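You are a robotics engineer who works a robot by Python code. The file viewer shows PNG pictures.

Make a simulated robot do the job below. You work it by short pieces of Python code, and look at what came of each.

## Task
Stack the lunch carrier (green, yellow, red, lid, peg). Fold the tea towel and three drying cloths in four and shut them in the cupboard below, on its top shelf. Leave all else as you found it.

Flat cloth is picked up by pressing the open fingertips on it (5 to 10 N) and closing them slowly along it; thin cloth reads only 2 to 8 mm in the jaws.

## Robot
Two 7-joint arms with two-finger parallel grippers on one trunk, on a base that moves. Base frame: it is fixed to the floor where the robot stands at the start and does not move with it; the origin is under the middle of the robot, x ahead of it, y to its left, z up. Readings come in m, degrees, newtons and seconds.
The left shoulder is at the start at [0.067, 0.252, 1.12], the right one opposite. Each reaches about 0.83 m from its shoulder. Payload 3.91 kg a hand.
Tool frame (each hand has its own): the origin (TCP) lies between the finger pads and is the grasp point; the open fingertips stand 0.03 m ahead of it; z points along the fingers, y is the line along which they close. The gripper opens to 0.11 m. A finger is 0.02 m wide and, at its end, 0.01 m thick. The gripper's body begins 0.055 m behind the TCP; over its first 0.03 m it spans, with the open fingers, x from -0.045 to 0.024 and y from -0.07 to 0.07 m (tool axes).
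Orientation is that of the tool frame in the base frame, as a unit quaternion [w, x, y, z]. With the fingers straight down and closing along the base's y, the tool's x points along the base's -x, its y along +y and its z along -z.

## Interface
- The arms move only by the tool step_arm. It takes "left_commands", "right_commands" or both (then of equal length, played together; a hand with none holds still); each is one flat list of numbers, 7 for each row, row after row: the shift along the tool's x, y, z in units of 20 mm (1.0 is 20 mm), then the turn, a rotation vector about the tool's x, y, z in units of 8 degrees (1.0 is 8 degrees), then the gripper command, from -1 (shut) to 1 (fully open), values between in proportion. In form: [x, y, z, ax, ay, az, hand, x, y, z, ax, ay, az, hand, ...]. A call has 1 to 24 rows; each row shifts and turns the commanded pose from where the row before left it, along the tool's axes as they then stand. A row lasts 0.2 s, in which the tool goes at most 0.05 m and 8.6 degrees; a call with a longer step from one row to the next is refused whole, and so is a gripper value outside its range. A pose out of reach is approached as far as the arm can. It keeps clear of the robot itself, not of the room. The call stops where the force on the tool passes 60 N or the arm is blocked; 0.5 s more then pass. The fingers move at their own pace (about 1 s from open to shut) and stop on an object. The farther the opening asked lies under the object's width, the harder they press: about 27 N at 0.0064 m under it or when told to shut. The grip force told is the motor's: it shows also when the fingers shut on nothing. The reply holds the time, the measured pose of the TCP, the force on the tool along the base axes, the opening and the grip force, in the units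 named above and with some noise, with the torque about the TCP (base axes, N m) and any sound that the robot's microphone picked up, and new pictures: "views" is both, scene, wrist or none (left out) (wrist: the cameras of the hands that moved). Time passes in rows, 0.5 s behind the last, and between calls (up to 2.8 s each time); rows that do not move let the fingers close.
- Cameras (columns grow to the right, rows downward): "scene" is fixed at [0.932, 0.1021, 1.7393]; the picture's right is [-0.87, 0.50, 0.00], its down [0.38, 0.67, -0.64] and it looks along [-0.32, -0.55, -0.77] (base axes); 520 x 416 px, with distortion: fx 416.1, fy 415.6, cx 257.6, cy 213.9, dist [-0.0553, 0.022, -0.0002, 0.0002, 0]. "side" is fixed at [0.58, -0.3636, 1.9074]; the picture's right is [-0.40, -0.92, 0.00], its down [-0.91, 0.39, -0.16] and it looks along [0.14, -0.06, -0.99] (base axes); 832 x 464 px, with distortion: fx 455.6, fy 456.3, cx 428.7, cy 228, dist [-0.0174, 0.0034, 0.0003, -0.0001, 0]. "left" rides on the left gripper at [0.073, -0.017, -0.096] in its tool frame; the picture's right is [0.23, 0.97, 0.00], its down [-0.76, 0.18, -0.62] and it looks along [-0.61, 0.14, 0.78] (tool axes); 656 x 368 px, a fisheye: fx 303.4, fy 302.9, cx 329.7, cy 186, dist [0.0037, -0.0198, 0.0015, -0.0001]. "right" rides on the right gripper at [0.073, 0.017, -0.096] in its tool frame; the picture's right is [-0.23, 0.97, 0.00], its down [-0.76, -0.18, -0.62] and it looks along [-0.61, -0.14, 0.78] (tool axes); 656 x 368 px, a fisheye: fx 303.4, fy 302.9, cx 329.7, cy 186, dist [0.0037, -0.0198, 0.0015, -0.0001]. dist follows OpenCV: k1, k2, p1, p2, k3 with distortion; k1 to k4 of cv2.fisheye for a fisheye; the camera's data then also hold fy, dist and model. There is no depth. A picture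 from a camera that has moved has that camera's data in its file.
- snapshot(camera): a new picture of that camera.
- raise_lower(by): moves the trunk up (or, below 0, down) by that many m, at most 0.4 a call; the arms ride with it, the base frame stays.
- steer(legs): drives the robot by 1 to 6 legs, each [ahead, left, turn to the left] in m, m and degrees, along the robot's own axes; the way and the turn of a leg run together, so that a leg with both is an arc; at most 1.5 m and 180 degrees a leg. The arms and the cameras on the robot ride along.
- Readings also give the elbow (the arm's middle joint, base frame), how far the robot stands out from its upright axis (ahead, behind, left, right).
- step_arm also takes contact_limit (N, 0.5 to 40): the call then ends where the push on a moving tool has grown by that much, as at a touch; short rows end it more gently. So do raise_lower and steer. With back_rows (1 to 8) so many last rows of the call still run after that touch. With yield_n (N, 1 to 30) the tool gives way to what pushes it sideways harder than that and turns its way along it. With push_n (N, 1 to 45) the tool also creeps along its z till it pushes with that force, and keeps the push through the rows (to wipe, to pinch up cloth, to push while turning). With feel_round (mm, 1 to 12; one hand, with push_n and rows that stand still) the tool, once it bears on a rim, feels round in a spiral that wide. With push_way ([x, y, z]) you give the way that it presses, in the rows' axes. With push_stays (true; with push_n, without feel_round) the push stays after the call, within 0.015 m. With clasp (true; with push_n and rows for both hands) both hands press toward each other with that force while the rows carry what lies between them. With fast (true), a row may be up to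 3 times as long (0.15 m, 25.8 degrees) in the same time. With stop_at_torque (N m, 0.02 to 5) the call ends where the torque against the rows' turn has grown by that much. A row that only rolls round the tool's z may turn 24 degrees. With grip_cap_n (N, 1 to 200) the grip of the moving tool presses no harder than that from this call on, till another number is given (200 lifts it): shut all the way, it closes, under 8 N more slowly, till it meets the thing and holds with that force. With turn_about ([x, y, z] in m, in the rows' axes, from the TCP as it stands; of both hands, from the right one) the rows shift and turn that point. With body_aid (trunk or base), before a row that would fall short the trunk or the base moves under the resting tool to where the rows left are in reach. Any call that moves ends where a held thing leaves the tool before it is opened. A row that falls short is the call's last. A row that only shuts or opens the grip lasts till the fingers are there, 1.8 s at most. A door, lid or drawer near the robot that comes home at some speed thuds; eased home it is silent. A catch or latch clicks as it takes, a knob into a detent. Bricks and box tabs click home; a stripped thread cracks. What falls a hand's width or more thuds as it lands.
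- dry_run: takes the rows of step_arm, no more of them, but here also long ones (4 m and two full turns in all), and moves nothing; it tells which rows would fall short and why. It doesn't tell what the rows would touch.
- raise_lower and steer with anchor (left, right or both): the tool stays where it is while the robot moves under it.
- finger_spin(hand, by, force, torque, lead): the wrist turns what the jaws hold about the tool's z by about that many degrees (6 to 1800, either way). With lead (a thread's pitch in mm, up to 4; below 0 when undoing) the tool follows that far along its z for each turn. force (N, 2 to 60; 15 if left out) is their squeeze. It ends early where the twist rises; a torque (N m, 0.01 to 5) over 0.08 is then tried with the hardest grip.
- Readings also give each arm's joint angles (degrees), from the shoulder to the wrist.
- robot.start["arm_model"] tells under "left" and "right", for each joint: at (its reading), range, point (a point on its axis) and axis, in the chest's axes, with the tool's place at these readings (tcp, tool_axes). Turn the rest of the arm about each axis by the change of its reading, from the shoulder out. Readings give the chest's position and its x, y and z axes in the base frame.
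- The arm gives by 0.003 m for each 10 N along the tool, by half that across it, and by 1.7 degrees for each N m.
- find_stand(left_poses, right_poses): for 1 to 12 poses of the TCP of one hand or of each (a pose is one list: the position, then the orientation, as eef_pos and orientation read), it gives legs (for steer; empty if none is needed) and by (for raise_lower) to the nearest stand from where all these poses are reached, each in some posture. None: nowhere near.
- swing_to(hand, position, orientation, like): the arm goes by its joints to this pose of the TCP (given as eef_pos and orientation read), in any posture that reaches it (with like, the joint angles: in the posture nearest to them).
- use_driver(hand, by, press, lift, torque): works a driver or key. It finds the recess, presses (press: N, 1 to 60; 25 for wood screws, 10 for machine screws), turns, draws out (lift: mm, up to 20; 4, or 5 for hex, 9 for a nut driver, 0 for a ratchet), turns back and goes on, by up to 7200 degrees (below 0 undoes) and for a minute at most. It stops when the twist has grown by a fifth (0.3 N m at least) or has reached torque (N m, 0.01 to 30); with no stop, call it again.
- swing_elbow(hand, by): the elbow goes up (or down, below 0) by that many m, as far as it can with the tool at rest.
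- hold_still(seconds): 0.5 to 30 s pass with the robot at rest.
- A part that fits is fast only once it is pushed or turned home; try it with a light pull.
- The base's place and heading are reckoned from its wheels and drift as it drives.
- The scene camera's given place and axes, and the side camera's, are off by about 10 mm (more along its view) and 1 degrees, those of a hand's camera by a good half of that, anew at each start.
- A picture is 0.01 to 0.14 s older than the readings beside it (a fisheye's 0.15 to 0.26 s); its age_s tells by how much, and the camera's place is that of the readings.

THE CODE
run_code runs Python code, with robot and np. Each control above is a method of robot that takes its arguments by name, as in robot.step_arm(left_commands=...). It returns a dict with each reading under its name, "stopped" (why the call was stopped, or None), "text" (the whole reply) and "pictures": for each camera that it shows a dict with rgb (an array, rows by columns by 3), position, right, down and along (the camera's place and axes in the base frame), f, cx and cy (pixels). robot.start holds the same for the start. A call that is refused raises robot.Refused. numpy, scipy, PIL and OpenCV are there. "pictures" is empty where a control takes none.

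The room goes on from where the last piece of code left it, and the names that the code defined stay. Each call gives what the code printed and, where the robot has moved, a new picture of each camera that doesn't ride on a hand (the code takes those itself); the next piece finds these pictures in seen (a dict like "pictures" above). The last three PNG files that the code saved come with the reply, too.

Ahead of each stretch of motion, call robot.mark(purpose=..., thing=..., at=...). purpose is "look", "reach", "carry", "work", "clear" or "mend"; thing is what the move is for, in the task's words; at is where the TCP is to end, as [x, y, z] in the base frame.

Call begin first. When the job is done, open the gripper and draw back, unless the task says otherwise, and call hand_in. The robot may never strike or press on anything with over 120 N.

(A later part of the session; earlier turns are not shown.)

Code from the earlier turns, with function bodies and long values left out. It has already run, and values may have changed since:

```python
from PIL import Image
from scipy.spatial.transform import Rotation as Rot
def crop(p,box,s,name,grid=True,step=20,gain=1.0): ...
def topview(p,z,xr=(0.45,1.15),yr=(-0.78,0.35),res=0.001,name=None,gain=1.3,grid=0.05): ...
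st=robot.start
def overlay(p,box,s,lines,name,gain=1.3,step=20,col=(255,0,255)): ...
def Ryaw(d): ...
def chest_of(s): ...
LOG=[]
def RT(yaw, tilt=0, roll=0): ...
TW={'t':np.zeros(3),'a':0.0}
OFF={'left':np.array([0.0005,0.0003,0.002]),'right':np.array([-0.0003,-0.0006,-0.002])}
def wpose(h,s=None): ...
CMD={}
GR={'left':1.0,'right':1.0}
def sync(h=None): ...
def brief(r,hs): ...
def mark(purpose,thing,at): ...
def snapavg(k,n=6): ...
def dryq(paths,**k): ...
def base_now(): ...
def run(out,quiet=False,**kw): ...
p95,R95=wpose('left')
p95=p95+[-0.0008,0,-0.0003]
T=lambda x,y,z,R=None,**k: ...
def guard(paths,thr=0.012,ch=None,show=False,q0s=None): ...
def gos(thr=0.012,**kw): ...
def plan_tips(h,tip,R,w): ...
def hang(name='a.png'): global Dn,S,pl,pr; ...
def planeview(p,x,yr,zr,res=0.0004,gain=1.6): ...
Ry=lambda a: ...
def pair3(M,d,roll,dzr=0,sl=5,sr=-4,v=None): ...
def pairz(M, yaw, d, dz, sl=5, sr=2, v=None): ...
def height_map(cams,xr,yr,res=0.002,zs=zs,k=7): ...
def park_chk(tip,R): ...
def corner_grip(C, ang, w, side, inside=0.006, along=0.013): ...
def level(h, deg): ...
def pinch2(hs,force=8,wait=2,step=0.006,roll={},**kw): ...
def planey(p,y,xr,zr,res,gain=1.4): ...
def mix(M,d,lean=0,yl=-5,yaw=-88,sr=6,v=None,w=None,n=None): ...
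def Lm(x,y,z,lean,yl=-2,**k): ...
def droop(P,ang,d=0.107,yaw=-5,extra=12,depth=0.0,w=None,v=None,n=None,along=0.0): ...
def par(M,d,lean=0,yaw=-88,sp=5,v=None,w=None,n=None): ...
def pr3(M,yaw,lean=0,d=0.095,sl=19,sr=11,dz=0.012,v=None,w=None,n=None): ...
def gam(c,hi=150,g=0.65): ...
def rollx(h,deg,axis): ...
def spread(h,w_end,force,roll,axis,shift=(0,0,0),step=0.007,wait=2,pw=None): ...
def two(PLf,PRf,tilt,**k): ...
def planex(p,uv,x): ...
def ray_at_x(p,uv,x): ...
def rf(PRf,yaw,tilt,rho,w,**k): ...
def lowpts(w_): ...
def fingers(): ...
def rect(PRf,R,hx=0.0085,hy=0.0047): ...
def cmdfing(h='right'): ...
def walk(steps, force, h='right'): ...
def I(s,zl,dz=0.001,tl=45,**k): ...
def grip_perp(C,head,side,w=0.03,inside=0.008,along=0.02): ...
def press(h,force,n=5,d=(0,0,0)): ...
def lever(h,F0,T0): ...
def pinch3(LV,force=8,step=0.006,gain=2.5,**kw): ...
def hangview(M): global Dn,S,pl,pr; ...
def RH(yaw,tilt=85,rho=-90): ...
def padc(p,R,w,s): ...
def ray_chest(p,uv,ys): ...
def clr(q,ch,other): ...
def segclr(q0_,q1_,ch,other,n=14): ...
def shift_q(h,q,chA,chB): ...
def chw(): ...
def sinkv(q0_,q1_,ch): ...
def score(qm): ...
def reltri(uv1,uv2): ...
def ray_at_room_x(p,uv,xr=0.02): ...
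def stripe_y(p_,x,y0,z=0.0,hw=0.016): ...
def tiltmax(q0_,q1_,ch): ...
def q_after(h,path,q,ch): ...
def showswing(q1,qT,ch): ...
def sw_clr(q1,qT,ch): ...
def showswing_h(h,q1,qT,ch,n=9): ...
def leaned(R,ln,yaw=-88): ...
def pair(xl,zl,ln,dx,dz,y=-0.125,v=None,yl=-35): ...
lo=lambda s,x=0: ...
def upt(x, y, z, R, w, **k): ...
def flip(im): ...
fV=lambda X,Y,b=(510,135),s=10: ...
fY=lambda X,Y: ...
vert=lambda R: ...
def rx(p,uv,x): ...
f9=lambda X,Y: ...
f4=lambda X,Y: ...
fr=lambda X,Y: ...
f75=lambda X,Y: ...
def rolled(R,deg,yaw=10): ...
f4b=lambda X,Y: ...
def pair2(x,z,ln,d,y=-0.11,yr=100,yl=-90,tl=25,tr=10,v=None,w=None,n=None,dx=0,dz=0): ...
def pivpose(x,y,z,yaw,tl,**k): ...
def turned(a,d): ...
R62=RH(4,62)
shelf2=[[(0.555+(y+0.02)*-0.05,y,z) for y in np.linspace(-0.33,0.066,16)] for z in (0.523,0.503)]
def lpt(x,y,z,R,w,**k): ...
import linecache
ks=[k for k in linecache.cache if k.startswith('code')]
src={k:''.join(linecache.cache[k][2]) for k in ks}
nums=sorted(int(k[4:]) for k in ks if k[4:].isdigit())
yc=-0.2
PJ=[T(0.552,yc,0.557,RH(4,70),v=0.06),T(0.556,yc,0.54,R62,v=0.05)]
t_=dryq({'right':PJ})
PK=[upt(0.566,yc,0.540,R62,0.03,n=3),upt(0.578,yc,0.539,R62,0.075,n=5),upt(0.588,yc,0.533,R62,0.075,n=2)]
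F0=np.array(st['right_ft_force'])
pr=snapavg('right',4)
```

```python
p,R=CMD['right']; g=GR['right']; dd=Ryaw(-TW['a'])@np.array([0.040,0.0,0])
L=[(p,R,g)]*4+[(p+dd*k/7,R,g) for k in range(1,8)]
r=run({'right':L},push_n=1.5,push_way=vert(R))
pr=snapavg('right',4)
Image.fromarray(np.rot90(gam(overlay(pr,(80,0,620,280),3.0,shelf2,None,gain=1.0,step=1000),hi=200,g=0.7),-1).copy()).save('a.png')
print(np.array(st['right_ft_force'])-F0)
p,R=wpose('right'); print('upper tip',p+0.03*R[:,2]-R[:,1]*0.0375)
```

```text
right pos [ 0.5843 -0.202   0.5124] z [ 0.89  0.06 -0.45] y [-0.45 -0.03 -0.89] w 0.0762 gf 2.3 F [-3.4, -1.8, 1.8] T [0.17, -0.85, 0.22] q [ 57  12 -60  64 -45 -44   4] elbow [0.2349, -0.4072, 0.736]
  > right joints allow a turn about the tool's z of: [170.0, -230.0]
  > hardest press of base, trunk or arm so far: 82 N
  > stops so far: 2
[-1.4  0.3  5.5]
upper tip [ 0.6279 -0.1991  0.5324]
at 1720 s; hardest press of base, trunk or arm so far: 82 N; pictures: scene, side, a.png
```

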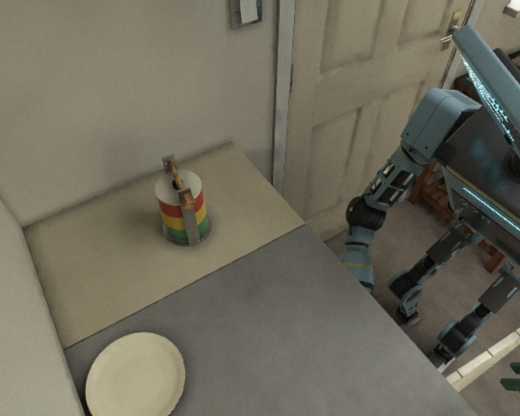

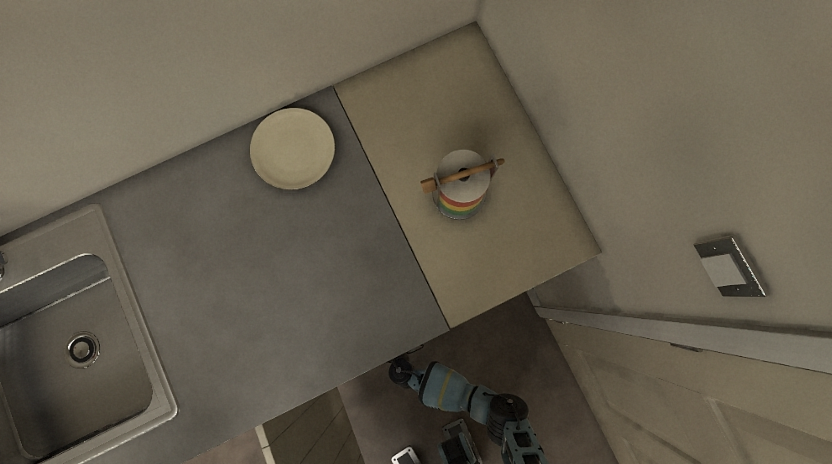

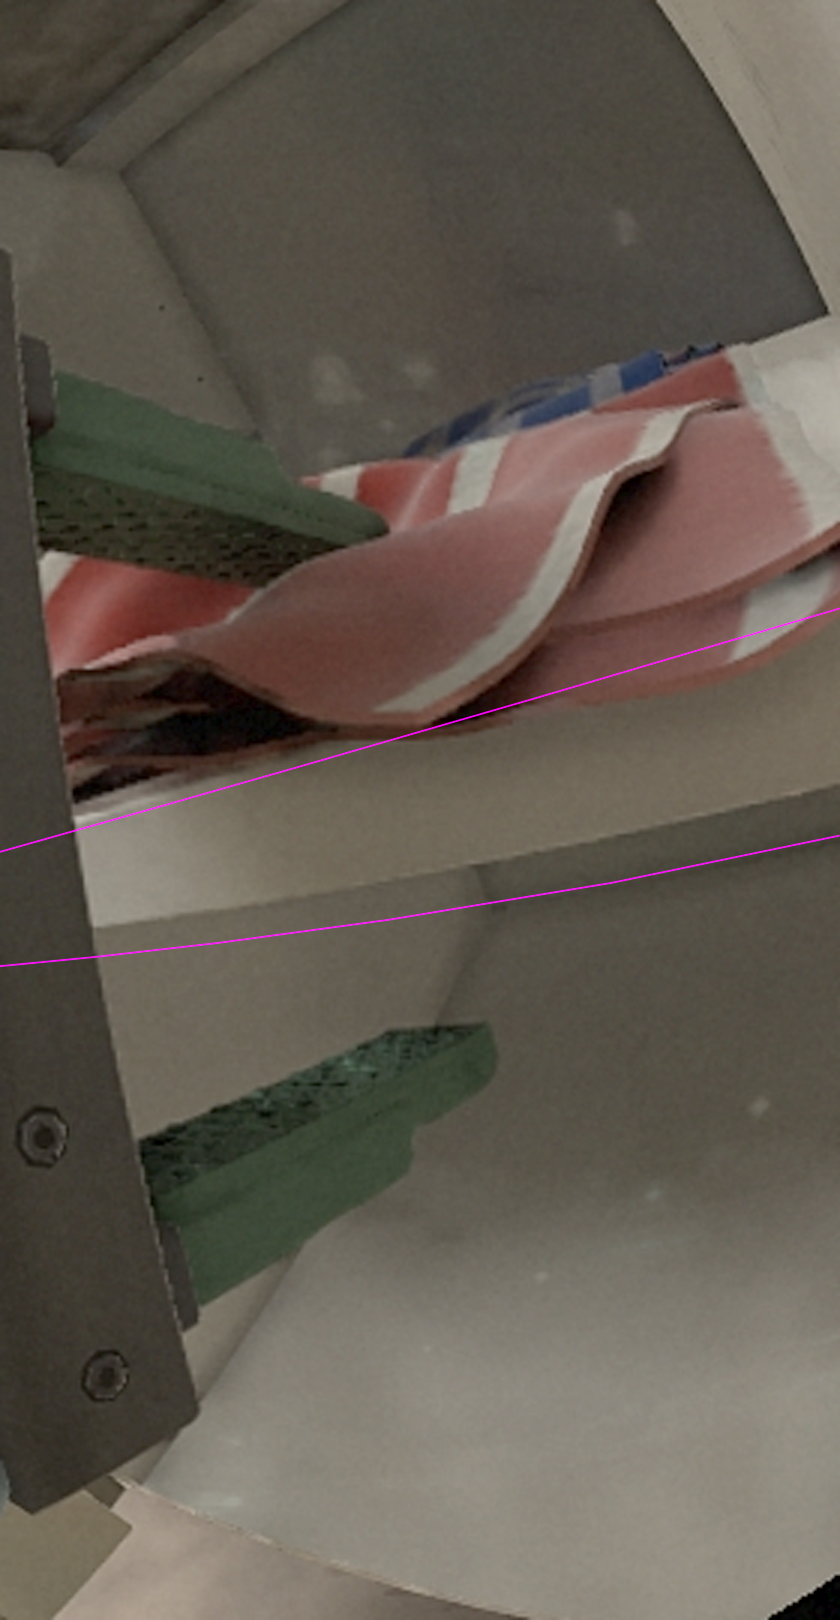

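```python
sync()
RV=RT(10,48); Rm=Rot.from_matrix([R62,RV]).mean().as_matrix()
PO=[upt(0.626,yc,0.563,R62,0.108,n=4),upt(0.562,yc,0.58,R62,0.108,v=0.1)]
PO2=[T(0.492,-0.17,0.585,Rm,w=0.085),T(0.49,-0.14,0.635,RV,w=0.074)]
print(guard({'right':PO+PO2},0.012,ch=chw(),show=True)); t_=dryq({'right':PO+PO2}); print(t_); assert 'every row' in t_
mark('clear','red drying cloth',PO2[-1]['p'])
r=gos(right=PO+PO2,v=0.15)
pr=snapavg('right',10); Image.fromarray(flip(gam(crop(pr,(0,0,656,300),3,None,step=1000),hi=200,g=0.75))).save('a.png')
topview(pr,0.53,(0.52,0.95),(-0.36,0.09),0.0005,'b.png',gain=1.5);
```

```text
right 0 [ 0.574 -0.204  0.529] min 0.035 shelf13 [ 56  14 -60  71 -40 -48  -1] elbow [ 0.23 -0.44  0.74] err 0.000
   right 1 [ 0.51  -0.204  0.546] min 0.065 rwall12 [ 49  19 -61  86 -41 -56  -4] elbow [ 0.19 -0.47  0.73] err 0.000
   right 2 [ 0.468 -0.171  0.603] min 0.123 rwall12 [ 39  12 -49 102 -34 -66  14] elbow [ 0.14 -0.44  0.71] err 0.000
   right 3 [ 0.468 -0.144  0.655] min 0.119 counter10 [ 35  -1 -37 110 -26 -70  33] elbow [ 0.11 -0.37  0.7 ] err 0.000
(np.float64(0.03536218165608163), 'right0shelf13')
every row is in reach
clearance 0.037 right0shelf13
right pos [ 0.4712 -0.1448  0.6541] z [ 0.72  0.13 -0.68] y [-0.17  0.98  0.  ] w 0.0741 gf 0.0 F [-2.0, -1.8, -3.3] T [0.23, -0.48, 0.16] q [ 35  -2 -36 109 -25 -71  32] elbow [0.1109, -0.35, 0.7021]
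  > right joints allow a turn about the tool's z of: [20.0, -320.0]
  > hardest press of base, trunk or arm so far: 82 N
  > stops so far: 2
at 1725 s; hardest press of base, trunk or arm so far: 82 N; pictures: scene, side, a.png, b.png
```

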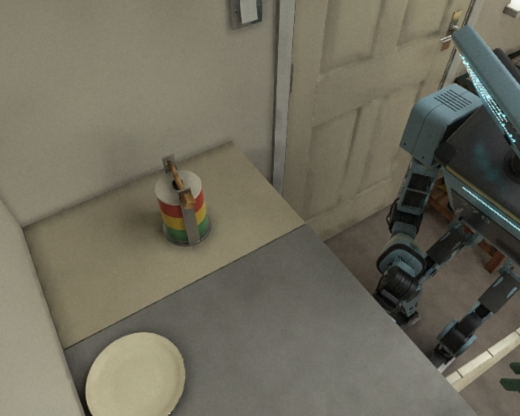

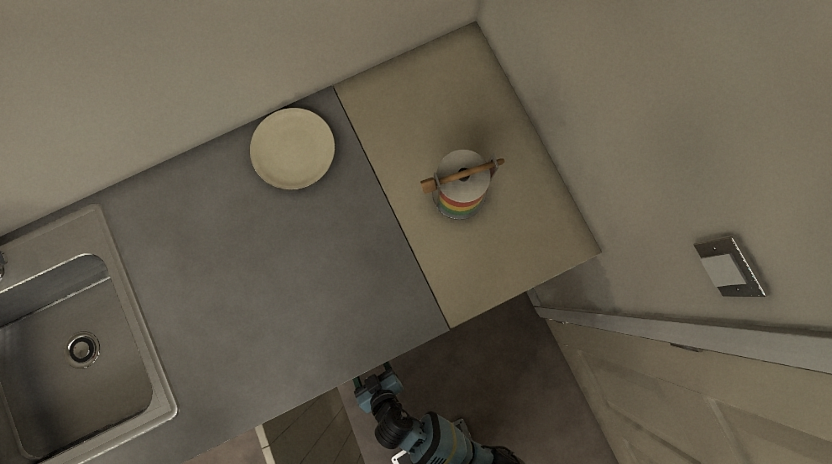

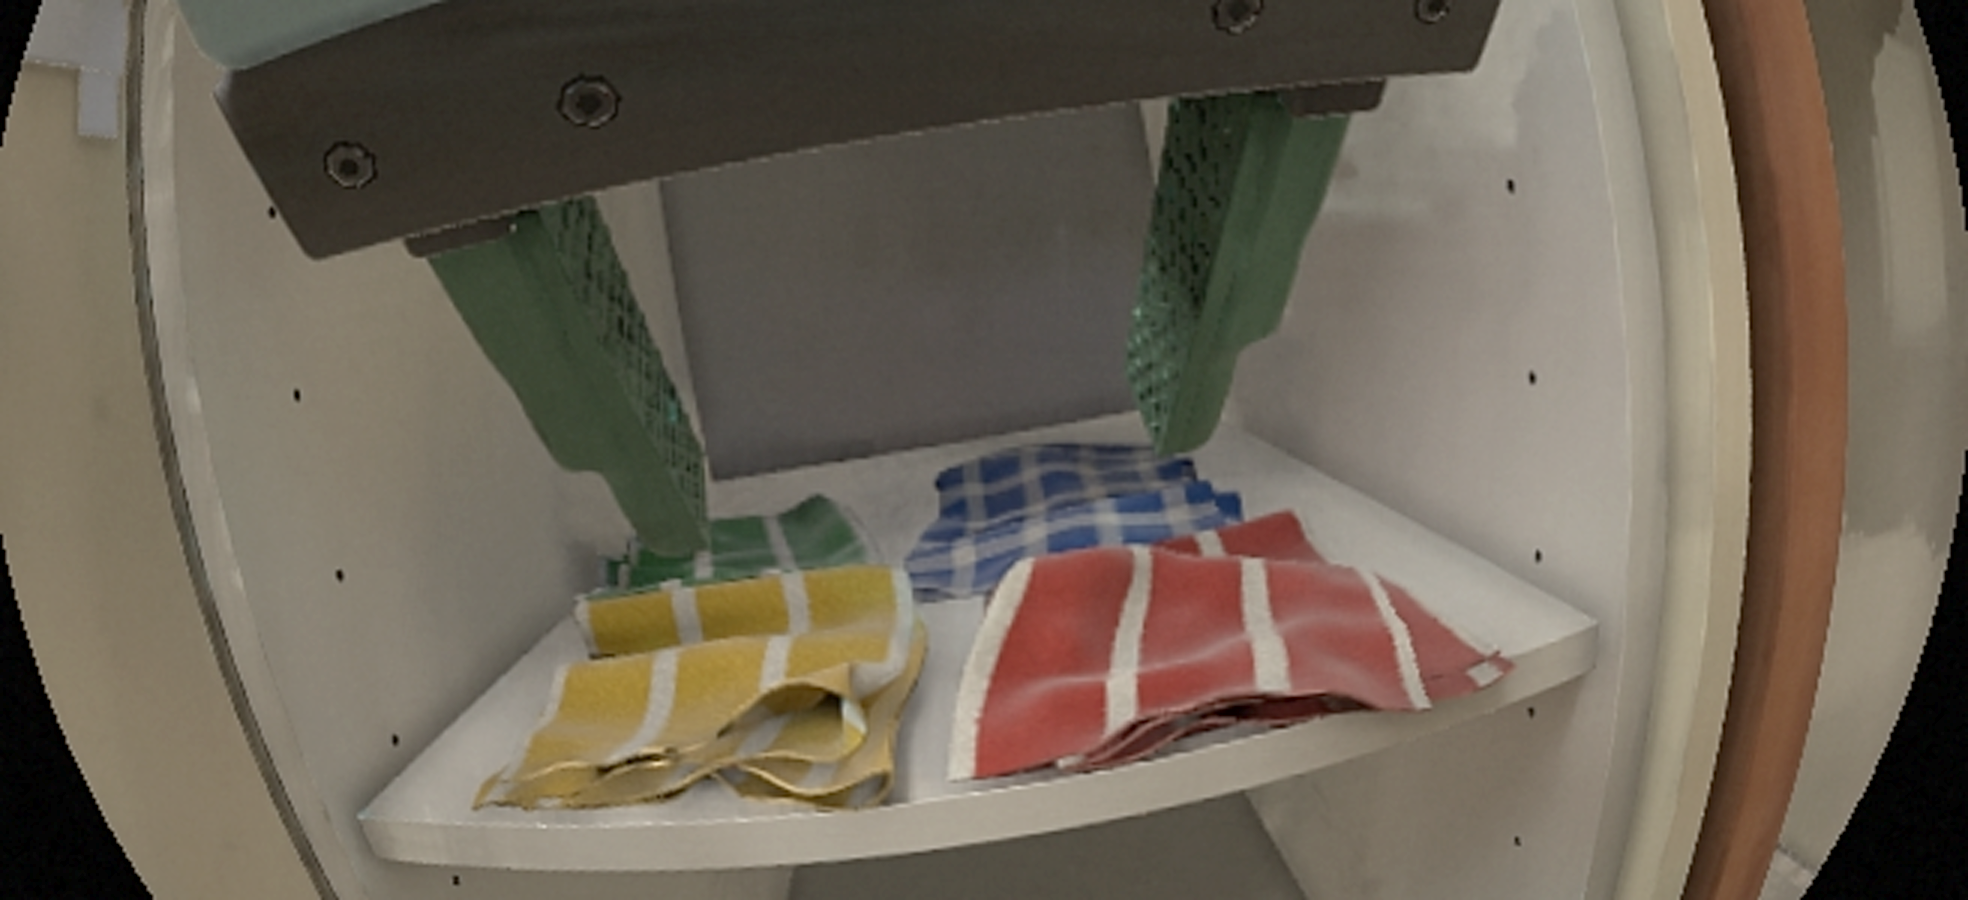

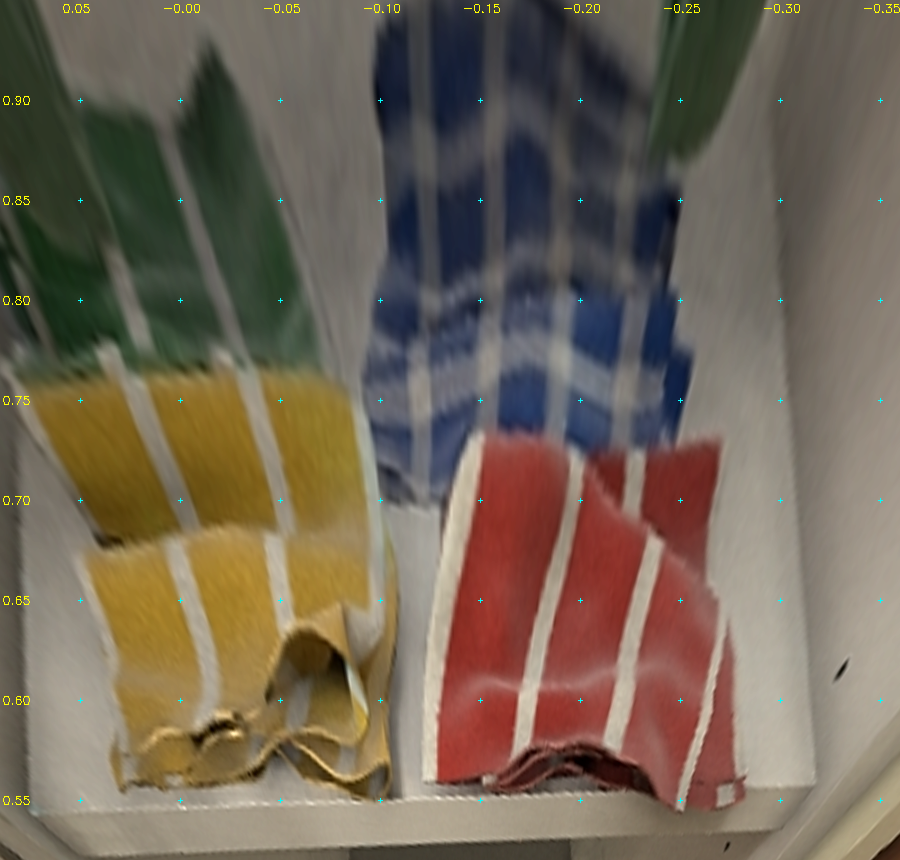

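```python
pr=snapavg('right',14)
Image.fromarray(flip(gam(crop(pr,(145,30,355,160),9,None,step=1000),hi=220,g=0.8))).save('a.png')
Image.fromarray(flip(gam(crop(pr,(335,20,510,145),9,None,step=1000),hi=220,g=0.8))).save('b.png')
print(pr['position'])
```

```text
[ 0.3466 -0.1568  0.6651]
at 1725 s; hardest press of base, trunk or arm so far: 82 N; pictures: a.png, b.png
```

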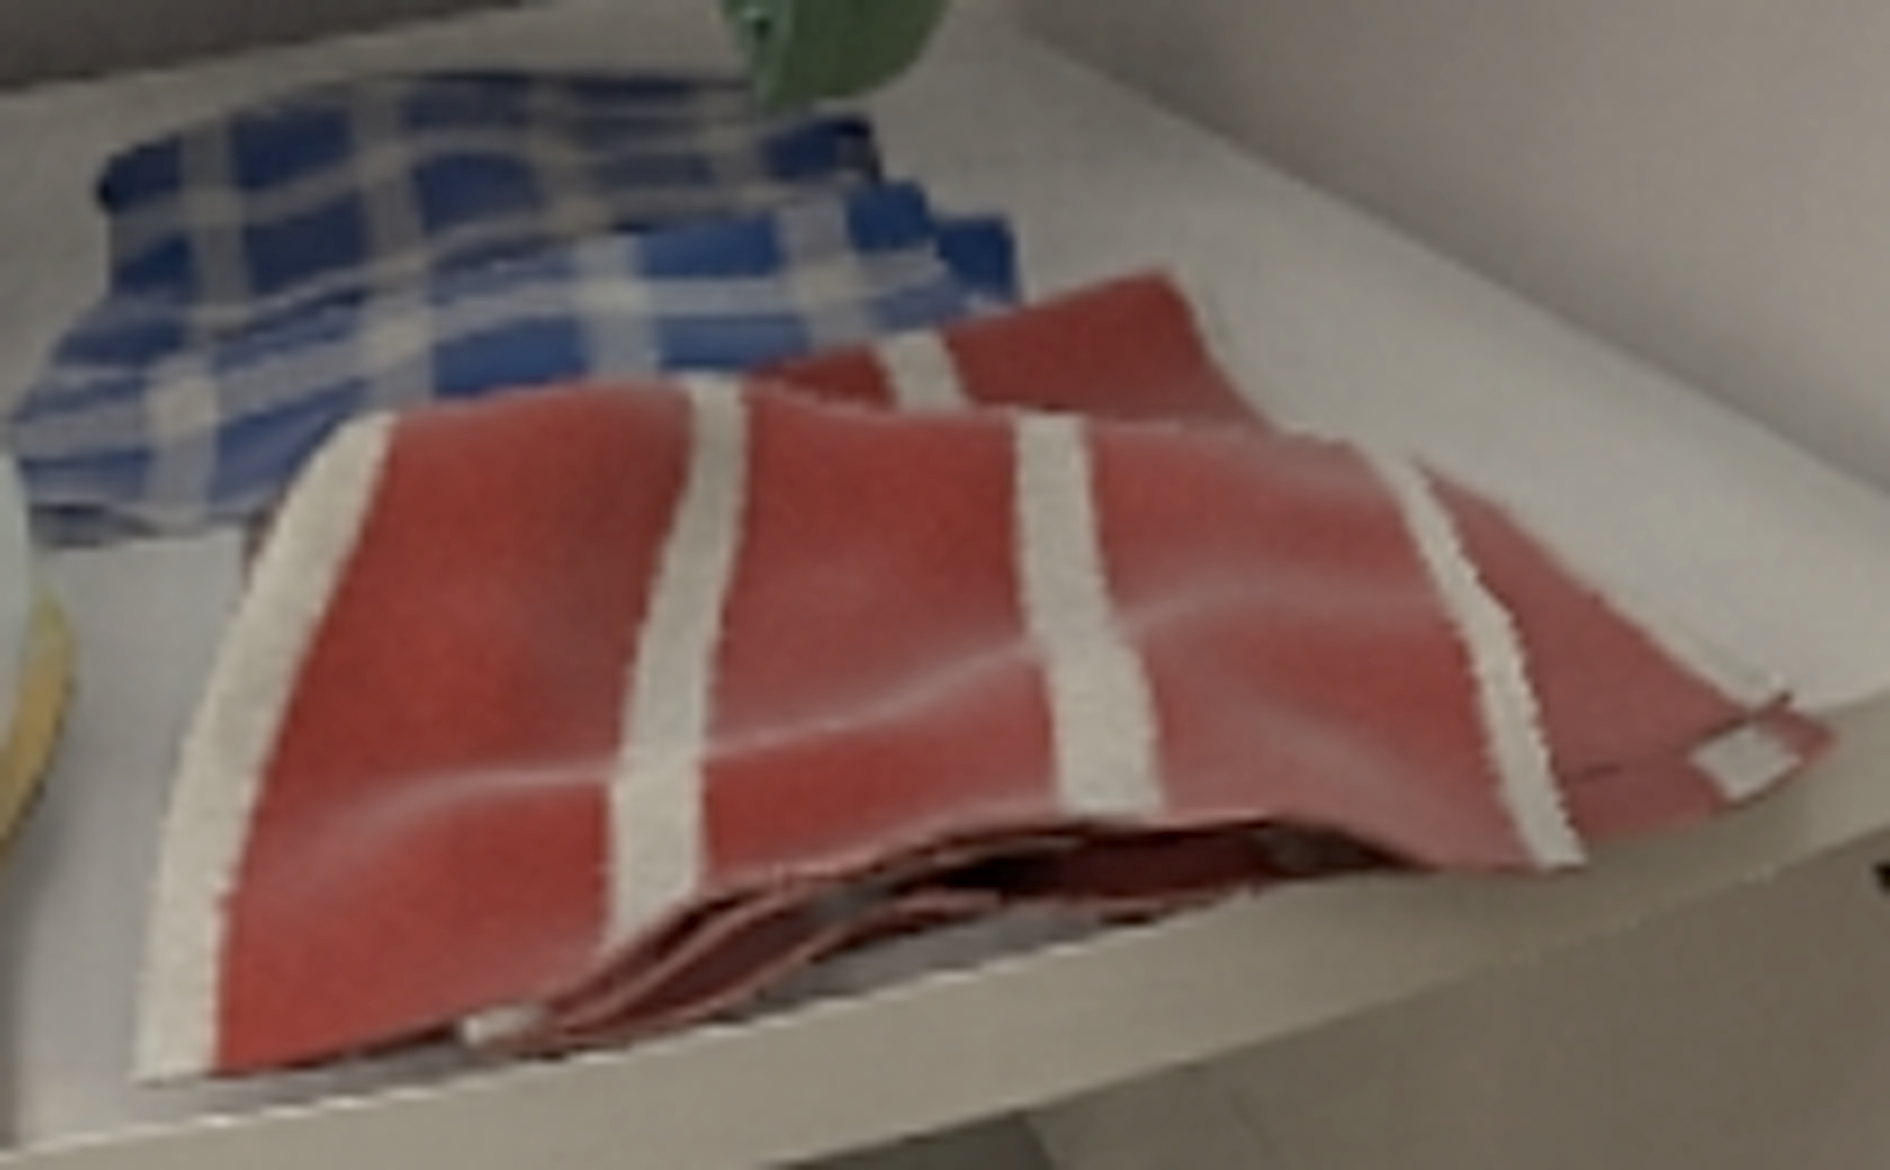

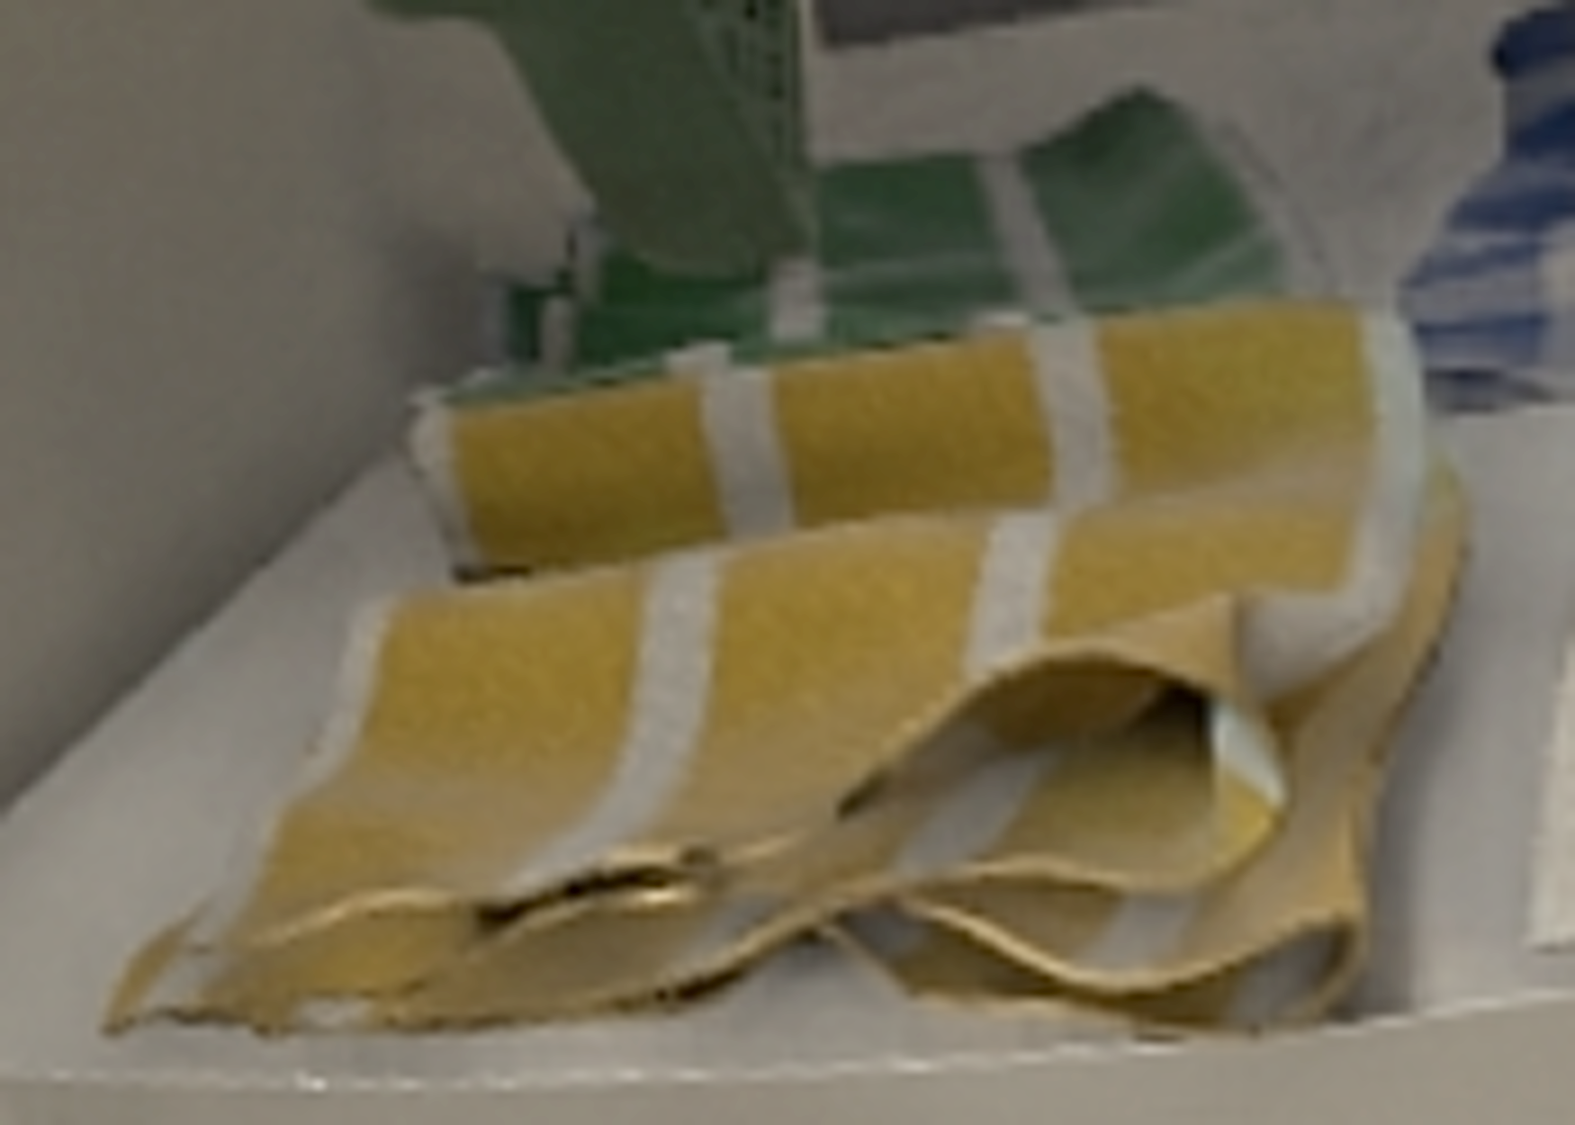

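```python
hits=[k for k in nums if 'doorpose' in src['code%d'%k] or 'R95' in src['code%d'%k]]
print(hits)
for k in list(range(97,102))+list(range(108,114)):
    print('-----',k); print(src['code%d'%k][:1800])
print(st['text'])
print(base_now(), chest_of(st), TW)
```

```text
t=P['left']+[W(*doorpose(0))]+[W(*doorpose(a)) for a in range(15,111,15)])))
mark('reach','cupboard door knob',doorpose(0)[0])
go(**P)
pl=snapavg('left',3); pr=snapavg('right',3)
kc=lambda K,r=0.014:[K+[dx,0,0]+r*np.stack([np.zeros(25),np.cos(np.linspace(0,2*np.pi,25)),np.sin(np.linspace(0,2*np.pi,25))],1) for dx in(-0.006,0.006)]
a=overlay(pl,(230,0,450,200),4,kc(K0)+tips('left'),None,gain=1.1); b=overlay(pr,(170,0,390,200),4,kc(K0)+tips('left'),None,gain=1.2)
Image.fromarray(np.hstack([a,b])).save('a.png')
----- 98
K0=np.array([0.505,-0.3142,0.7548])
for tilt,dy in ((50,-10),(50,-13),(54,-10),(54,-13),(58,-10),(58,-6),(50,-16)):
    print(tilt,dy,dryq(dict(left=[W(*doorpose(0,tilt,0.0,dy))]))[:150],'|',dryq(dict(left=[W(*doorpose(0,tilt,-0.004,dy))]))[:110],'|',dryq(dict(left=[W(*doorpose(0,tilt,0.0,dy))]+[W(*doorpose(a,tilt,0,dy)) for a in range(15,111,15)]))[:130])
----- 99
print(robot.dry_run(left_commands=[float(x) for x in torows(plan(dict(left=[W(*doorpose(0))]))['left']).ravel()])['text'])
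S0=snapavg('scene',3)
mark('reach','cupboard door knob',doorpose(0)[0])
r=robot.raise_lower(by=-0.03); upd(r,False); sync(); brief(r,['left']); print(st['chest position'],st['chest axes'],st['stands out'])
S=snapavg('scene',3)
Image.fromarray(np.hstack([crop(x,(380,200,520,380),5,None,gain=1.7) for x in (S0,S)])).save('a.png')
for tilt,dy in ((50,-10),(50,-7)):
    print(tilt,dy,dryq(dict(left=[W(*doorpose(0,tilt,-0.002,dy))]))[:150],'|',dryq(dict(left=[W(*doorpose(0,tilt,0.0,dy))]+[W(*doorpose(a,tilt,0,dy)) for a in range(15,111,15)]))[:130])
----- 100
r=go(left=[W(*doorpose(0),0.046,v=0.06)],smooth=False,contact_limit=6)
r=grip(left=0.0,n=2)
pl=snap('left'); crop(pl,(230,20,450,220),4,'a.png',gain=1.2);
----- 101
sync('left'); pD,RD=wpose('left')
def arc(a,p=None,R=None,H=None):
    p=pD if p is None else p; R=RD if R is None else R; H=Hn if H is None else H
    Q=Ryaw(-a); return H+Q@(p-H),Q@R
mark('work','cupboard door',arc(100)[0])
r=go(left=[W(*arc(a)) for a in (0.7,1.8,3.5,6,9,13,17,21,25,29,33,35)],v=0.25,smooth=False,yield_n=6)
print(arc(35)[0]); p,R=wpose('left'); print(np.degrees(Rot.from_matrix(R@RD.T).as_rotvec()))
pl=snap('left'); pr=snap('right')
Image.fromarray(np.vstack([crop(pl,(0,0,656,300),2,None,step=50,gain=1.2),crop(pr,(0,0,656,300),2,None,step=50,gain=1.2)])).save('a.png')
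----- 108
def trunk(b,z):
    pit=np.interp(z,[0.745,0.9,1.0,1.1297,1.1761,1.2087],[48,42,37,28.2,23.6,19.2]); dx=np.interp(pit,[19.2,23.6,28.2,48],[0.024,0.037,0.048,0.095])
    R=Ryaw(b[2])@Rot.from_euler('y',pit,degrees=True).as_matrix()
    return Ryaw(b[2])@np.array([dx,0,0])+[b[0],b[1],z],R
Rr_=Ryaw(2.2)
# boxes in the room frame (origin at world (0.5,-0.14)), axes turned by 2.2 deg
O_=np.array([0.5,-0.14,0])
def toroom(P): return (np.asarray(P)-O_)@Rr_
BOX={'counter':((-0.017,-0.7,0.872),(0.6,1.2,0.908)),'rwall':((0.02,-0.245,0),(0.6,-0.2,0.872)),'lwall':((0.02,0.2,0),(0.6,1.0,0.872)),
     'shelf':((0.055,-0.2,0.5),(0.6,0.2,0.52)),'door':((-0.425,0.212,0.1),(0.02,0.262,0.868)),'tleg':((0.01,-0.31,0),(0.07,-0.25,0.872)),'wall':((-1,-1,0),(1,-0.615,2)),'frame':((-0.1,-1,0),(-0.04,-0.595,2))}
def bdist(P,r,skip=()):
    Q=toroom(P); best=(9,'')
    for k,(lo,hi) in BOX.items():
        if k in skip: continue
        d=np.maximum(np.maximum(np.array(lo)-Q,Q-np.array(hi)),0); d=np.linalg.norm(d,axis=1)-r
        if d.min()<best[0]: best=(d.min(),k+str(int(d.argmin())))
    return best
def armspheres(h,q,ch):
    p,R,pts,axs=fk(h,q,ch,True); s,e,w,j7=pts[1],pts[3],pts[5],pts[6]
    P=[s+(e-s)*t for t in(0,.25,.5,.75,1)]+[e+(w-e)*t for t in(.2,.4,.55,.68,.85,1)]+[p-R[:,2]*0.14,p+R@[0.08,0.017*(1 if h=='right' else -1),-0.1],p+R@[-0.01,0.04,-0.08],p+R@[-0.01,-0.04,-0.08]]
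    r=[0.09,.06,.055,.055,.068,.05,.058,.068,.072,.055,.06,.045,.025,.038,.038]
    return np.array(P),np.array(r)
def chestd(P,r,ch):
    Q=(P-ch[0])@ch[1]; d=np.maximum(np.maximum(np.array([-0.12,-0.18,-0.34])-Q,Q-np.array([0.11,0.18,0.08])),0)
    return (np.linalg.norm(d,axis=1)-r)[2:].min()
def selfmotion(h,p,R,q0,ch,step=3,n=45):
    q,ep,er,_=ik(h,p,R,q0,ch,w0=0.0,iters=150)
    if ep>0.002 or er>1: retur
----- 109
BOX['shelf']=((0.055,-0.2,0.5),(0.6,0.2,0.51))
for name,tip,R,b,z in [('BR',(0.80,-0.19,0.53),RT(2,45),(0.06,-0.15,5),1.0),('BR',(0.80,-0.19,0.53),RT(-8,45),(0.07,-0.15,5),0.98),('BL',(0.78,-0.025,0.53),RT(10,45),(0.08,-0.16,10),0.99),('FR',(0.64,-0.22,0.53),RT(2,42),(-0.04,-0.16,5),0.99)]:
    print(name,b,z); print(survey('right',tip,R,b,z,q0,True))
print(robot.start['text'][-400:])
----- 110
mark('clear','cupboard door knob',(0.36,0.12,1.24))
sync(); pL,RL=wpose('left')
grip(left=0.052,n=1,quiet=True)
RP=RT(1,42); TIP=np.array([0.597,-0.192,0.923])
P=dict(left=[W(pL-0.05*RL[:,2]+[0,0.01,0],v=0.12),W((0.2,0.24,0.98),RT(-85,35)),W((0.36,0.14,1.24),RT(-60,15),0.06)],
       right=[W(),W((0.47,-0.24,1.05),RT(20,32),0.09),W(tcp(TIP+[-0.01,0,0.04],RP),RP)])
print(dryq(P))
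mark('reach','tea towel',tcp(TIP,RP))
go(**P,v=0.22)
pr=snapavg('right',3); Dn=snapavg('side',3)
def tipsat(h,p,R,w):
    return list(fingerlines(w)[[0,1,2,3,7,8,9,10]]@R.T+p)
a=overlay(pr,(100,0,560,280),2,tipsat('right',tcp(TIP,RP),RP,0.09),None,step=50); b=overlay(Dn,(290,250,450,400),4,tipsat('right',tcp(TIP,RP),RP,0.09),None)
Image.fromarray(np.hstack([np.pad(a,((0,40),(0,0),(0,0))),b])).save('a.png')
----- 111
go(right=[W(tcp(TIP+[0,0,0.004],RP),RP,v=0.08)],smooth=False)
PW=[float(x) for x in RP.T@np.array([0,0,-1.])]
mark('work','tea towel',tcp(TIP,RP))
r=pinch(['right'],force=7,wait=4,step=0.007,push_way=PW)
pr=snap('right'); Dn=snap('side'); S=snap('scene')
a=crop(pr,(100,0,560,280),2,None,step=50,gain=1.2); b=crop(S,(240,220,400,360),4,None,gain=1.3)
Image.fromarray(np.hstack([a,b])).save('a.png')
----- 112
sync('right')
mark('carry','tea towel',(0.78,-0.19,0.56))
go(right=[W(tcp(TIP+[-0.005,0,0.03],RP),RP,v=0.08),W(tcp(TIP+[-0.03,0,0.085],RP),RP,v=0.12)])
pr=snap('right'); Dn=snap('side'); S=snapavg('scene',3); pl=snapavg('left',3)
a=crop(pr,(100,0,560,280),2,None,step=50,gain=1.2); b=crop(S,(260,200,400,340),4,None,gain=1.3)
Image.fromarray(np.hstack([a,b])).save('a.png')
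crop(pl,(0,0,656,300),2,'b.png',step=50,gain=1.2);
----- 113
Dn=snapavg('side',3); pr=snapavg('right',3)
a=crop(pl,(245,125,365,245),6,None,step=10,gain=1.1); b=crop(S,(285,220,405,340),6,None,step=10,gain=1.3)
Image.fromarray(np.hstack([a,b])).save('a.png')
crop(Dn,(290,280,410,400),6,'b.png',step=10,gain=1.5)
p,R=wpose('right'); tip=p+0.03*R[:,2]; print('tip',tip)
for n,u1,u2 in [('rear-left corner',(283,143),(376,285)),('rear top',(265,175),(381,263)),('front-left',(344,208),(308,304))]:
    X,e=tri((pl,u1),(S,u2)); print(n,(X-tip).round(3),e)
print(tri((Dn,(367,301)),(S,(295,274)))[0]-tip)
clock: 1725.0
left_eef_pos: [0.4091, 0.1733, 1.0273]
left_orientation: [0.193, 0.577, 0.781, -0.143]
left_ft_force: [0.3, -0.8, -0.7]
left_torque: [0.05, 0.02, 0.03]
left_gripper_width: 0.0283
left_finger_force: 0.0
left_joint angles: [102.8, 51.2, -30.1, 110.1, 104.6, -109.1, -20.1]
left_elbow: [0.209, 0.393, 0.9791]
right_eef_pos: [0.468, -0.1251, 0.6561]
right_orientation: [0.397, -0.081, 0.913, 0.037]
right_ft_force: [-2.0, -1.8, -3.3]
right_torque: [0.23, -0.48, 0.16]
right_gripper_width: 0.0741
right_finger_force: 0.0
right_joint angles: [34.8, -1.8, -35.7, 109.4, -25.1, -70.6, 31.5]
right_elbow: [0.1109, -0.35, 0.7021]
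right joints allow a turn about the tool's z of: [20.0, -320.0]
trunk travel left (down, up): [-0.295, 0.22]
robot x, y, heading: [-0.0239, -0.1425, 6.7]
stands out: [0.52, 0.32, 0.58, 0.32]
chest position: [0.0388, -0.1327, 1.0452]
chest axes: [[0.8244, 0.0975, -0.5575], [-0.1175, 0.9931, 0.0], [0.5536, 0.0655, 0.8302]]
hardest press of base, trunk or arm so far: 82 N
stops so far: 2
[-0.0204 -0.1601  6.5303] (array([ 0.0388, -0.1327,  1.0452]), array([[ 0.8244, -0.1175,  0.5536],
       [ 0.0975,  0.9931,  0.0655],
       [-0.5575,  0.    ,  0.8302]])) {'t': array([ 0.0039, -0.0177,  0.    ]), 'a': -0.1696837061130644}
at 1725 s; hardest press of base, trunk or arm so far: 82 N; pictures: none, as the robot has not moved
```

```python
for k in (95,96,97): print('-----',k); print(src['code%d'%k][:1500])
print(len(LOG))
for i,l in enumerate(LOG):
    try:
        p=l['left_eef_pos']
        if 0.72<p[2]<0.82 or (i>0 and 0.72<LOG[i-1]['left_eef_pos'][2]<0.82):
            print(i,l['clock'],p,np.round(l['left_joint angles']).astype(int),l['left_elbow'],l['left_gripper_width'],l['left_ft_force'],l['robot x, y, heading'],l['chest position'][2],l['stopped'],'R',l['right_eef_pos'],[x for x in l['text'].split('\n') if 'sound' in x or 'hear' in x or 'micro' in x])
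    except Exception as e: pass
print(p95,R95, OFF)
```

```text
----- 95
----- 96
pl=snapavg('left',5); pr=snapavg('right',5)
a=crop(pl,(250,65,310,115),12,None,step=10,gain=1.0); b=crop(pr,(225,35,285,85),12,None,step=10,gain=1.2)
Image.fromarray(np.hstack([a,b])).save('a.png')
print(tri((pl,(276.5,90)),(pr,(255,58))), tri((pl,(283.5,97)),(pr,(252,70))))
Dn=snapavg('side',4); S=snapavg('scene',4); REFD=Dn; REFS=S
T=[topview(p_,z0,(0.42,0.95),(-0.5,0.25),0.001,None,gain=1.3) for p_ in (Dn,S,pl,pr)]
Image.fromarray(np.vstack([np.hstack(T[:2]),np.hstack(T[2:])])).save('b.png')
print(inspect.getsource(cam))
----- 97
K0=np.array([0.505,-0.3135,0.754]); Hn=np.array([0.513,0.083,0])
563
69 186.2 [0.4538, -0.3045, 0.7949] [ 73 -13 -96  59   6 -64  87] [0.2139, -0.007, 1.012] 0.0493 [0.4, 1.0, 1.6] [-0.0778, -0.1717, 2.2] 1.2085 None R [0.324, -0.315, 1.1031] []
70 187.2 [0.4548, -0.3047, 0.7656] [ 77 -12 -96  63   5 -66  88] [0.227, -0.0011, 0.9759] 0.0493 [0.4, 0.9, 1.9] [-0.0778, -0.1718, 2.2] 1.1761 None R [0.3243, -0.3152, 1.0736] []
71 189.1 [0.4924, -0.3106, 0.7637] [ 78 -17 -94  49   6 -59  85] [0.2228, -0.028, 0.9861] 0.0463 [0.1, 1.0, 1.4] [-0.0778, -0.1717, 2.2] 1.1761 None R [0.3243, -0.3153, 1.0733] []
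72 190.1 [0.4922, -0.3113, 0.7637] [ 78 -17 -94  50   6 -59  85] [0.2228, -0.028, 0.9861] 0.0357 [1.6, -2.6, 1.5] [-0.0778, -0.1718, 2.2] 1.1761 None R [0.3244, -0.3155, 1.0732] []
73 193.0 [0.2671, -0.2283, 0.7657] [  72   18 -106  113   -6  -62   75] [0.2019, 0.17, 0.946] 0.0357 [-1.4, -1.4, 4.9] [-0.0778, -0.1717, 2.2] 1.1762 None R [0.324, -0.3156, 1.0731] []
74 195.4 [0.1144, 0.0338, 0.7667] [ 101   67 -147  131  -12   -1   42] [0.0901, 0.392, 1.1112] 0.0357 [-6.9, -2.1, -10.3] [-0.0779, -0.1717, 2.2] 1.1761 None R [0.3238, -0.3151, 1.0735] []
75 196.8 [0.1103, 0.0982, 0.7659] [  96   80 -136  123  -47   25   66] [0.0239, 0.4128, 1.1239] 0.0358 [-3.4, -1.2, -4.3] [-0.0778, -0.1718, 2.2] 1.1756 None R [0.324, -0.3156, 1.0732] []
76 199.2 [0.1133, 0.1374, 0.7659] [  91   83 -127  117  -47   38   61] [0.0069, 0.416, 1.127] 0.0358 [-4.0, -0.6, -0.9] [-0.0778, -0.1717, 2.2] 1.1761 stopped in row 4 (left hand): the force on the tool changed by as much as was asked; the commanded pose now lies on the row's line, as far along as the tool got R [0.3239, -0.3154, 1.0731] []
77 200.2 [0.1134, 0.1378, 0.7659] [  91   83 -126  117  -47   38   61] [0.0069, 0.416, 1.127] 0.0358 [-4.0, -1.9, -1.6] [-0.0778, -0.1716, 2.2] 1.1761 stopped in row 1 (left hand): the force on the tool changed by as much as was asked; the commanded pose now lies on the row's line, as far along as the tool got R [0.324, -0.3155, 1.0731] []
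78 200.8 [0.1166, 0.1378, 0.7671] [  92   83 -126  117  -48   38   61] [0.007, 0.4161, 1.1282] 0.0518 [-0.9, -1.2, -0.9] [-0.0778, -0.1717, 2.2] 1.1761 None R [0.3244, -0.3156, 1.073] []
79 205.0 [0.3574, 0.1414, 1.2405] [137  58 -76 101 -66 106 170] [0.1388, 0.3589, 1.2581] 0.0608 [-0.1, -0.6, 0.2] [-0.0778, -0.1717, 2.2] 1.1771 None R [0.5679, -0.1893, 0.9868] []
368 1130.9 [0.332, -0.2586, 0.7938] [ 125   13 -105  103   69 -100   13] [0.2401, -0.0397, 1.0339] 0.0307 [1.4, 1.1, 0.9] [-0.1709, -0.3427, 0.3] 1.0452 None R [0.2016, -0.3877, 0.5111] []
369 1135.1 [0.1963, -0.0631, 0.3282] [ 36   4  -2  57   5 -59  80] [-0.051, -0.065, 0.7022] 0.0307 [0.8, -0.2, -0.3] [-0.1709, -0.3427, 0.3] 1.0446 None R [0.2016, -0.3878, 0.5111] []
[0.1133 0.1365 0.7676] [[ 0.1302  0.9765 -0.1716]
 [ 0.6218 -0.2153 -0.753 ]
 [-0.7723 -0.0086 -0.6353]] {'left': array([0.0005, 0.0003, 0.002 ]), 'right': array([-0.0003, -0.0006, -0.002 ])}
at 1725 s; hardest press of base, trunk or arm so far: 82 N; pictures: none, as the robot has not moved
```

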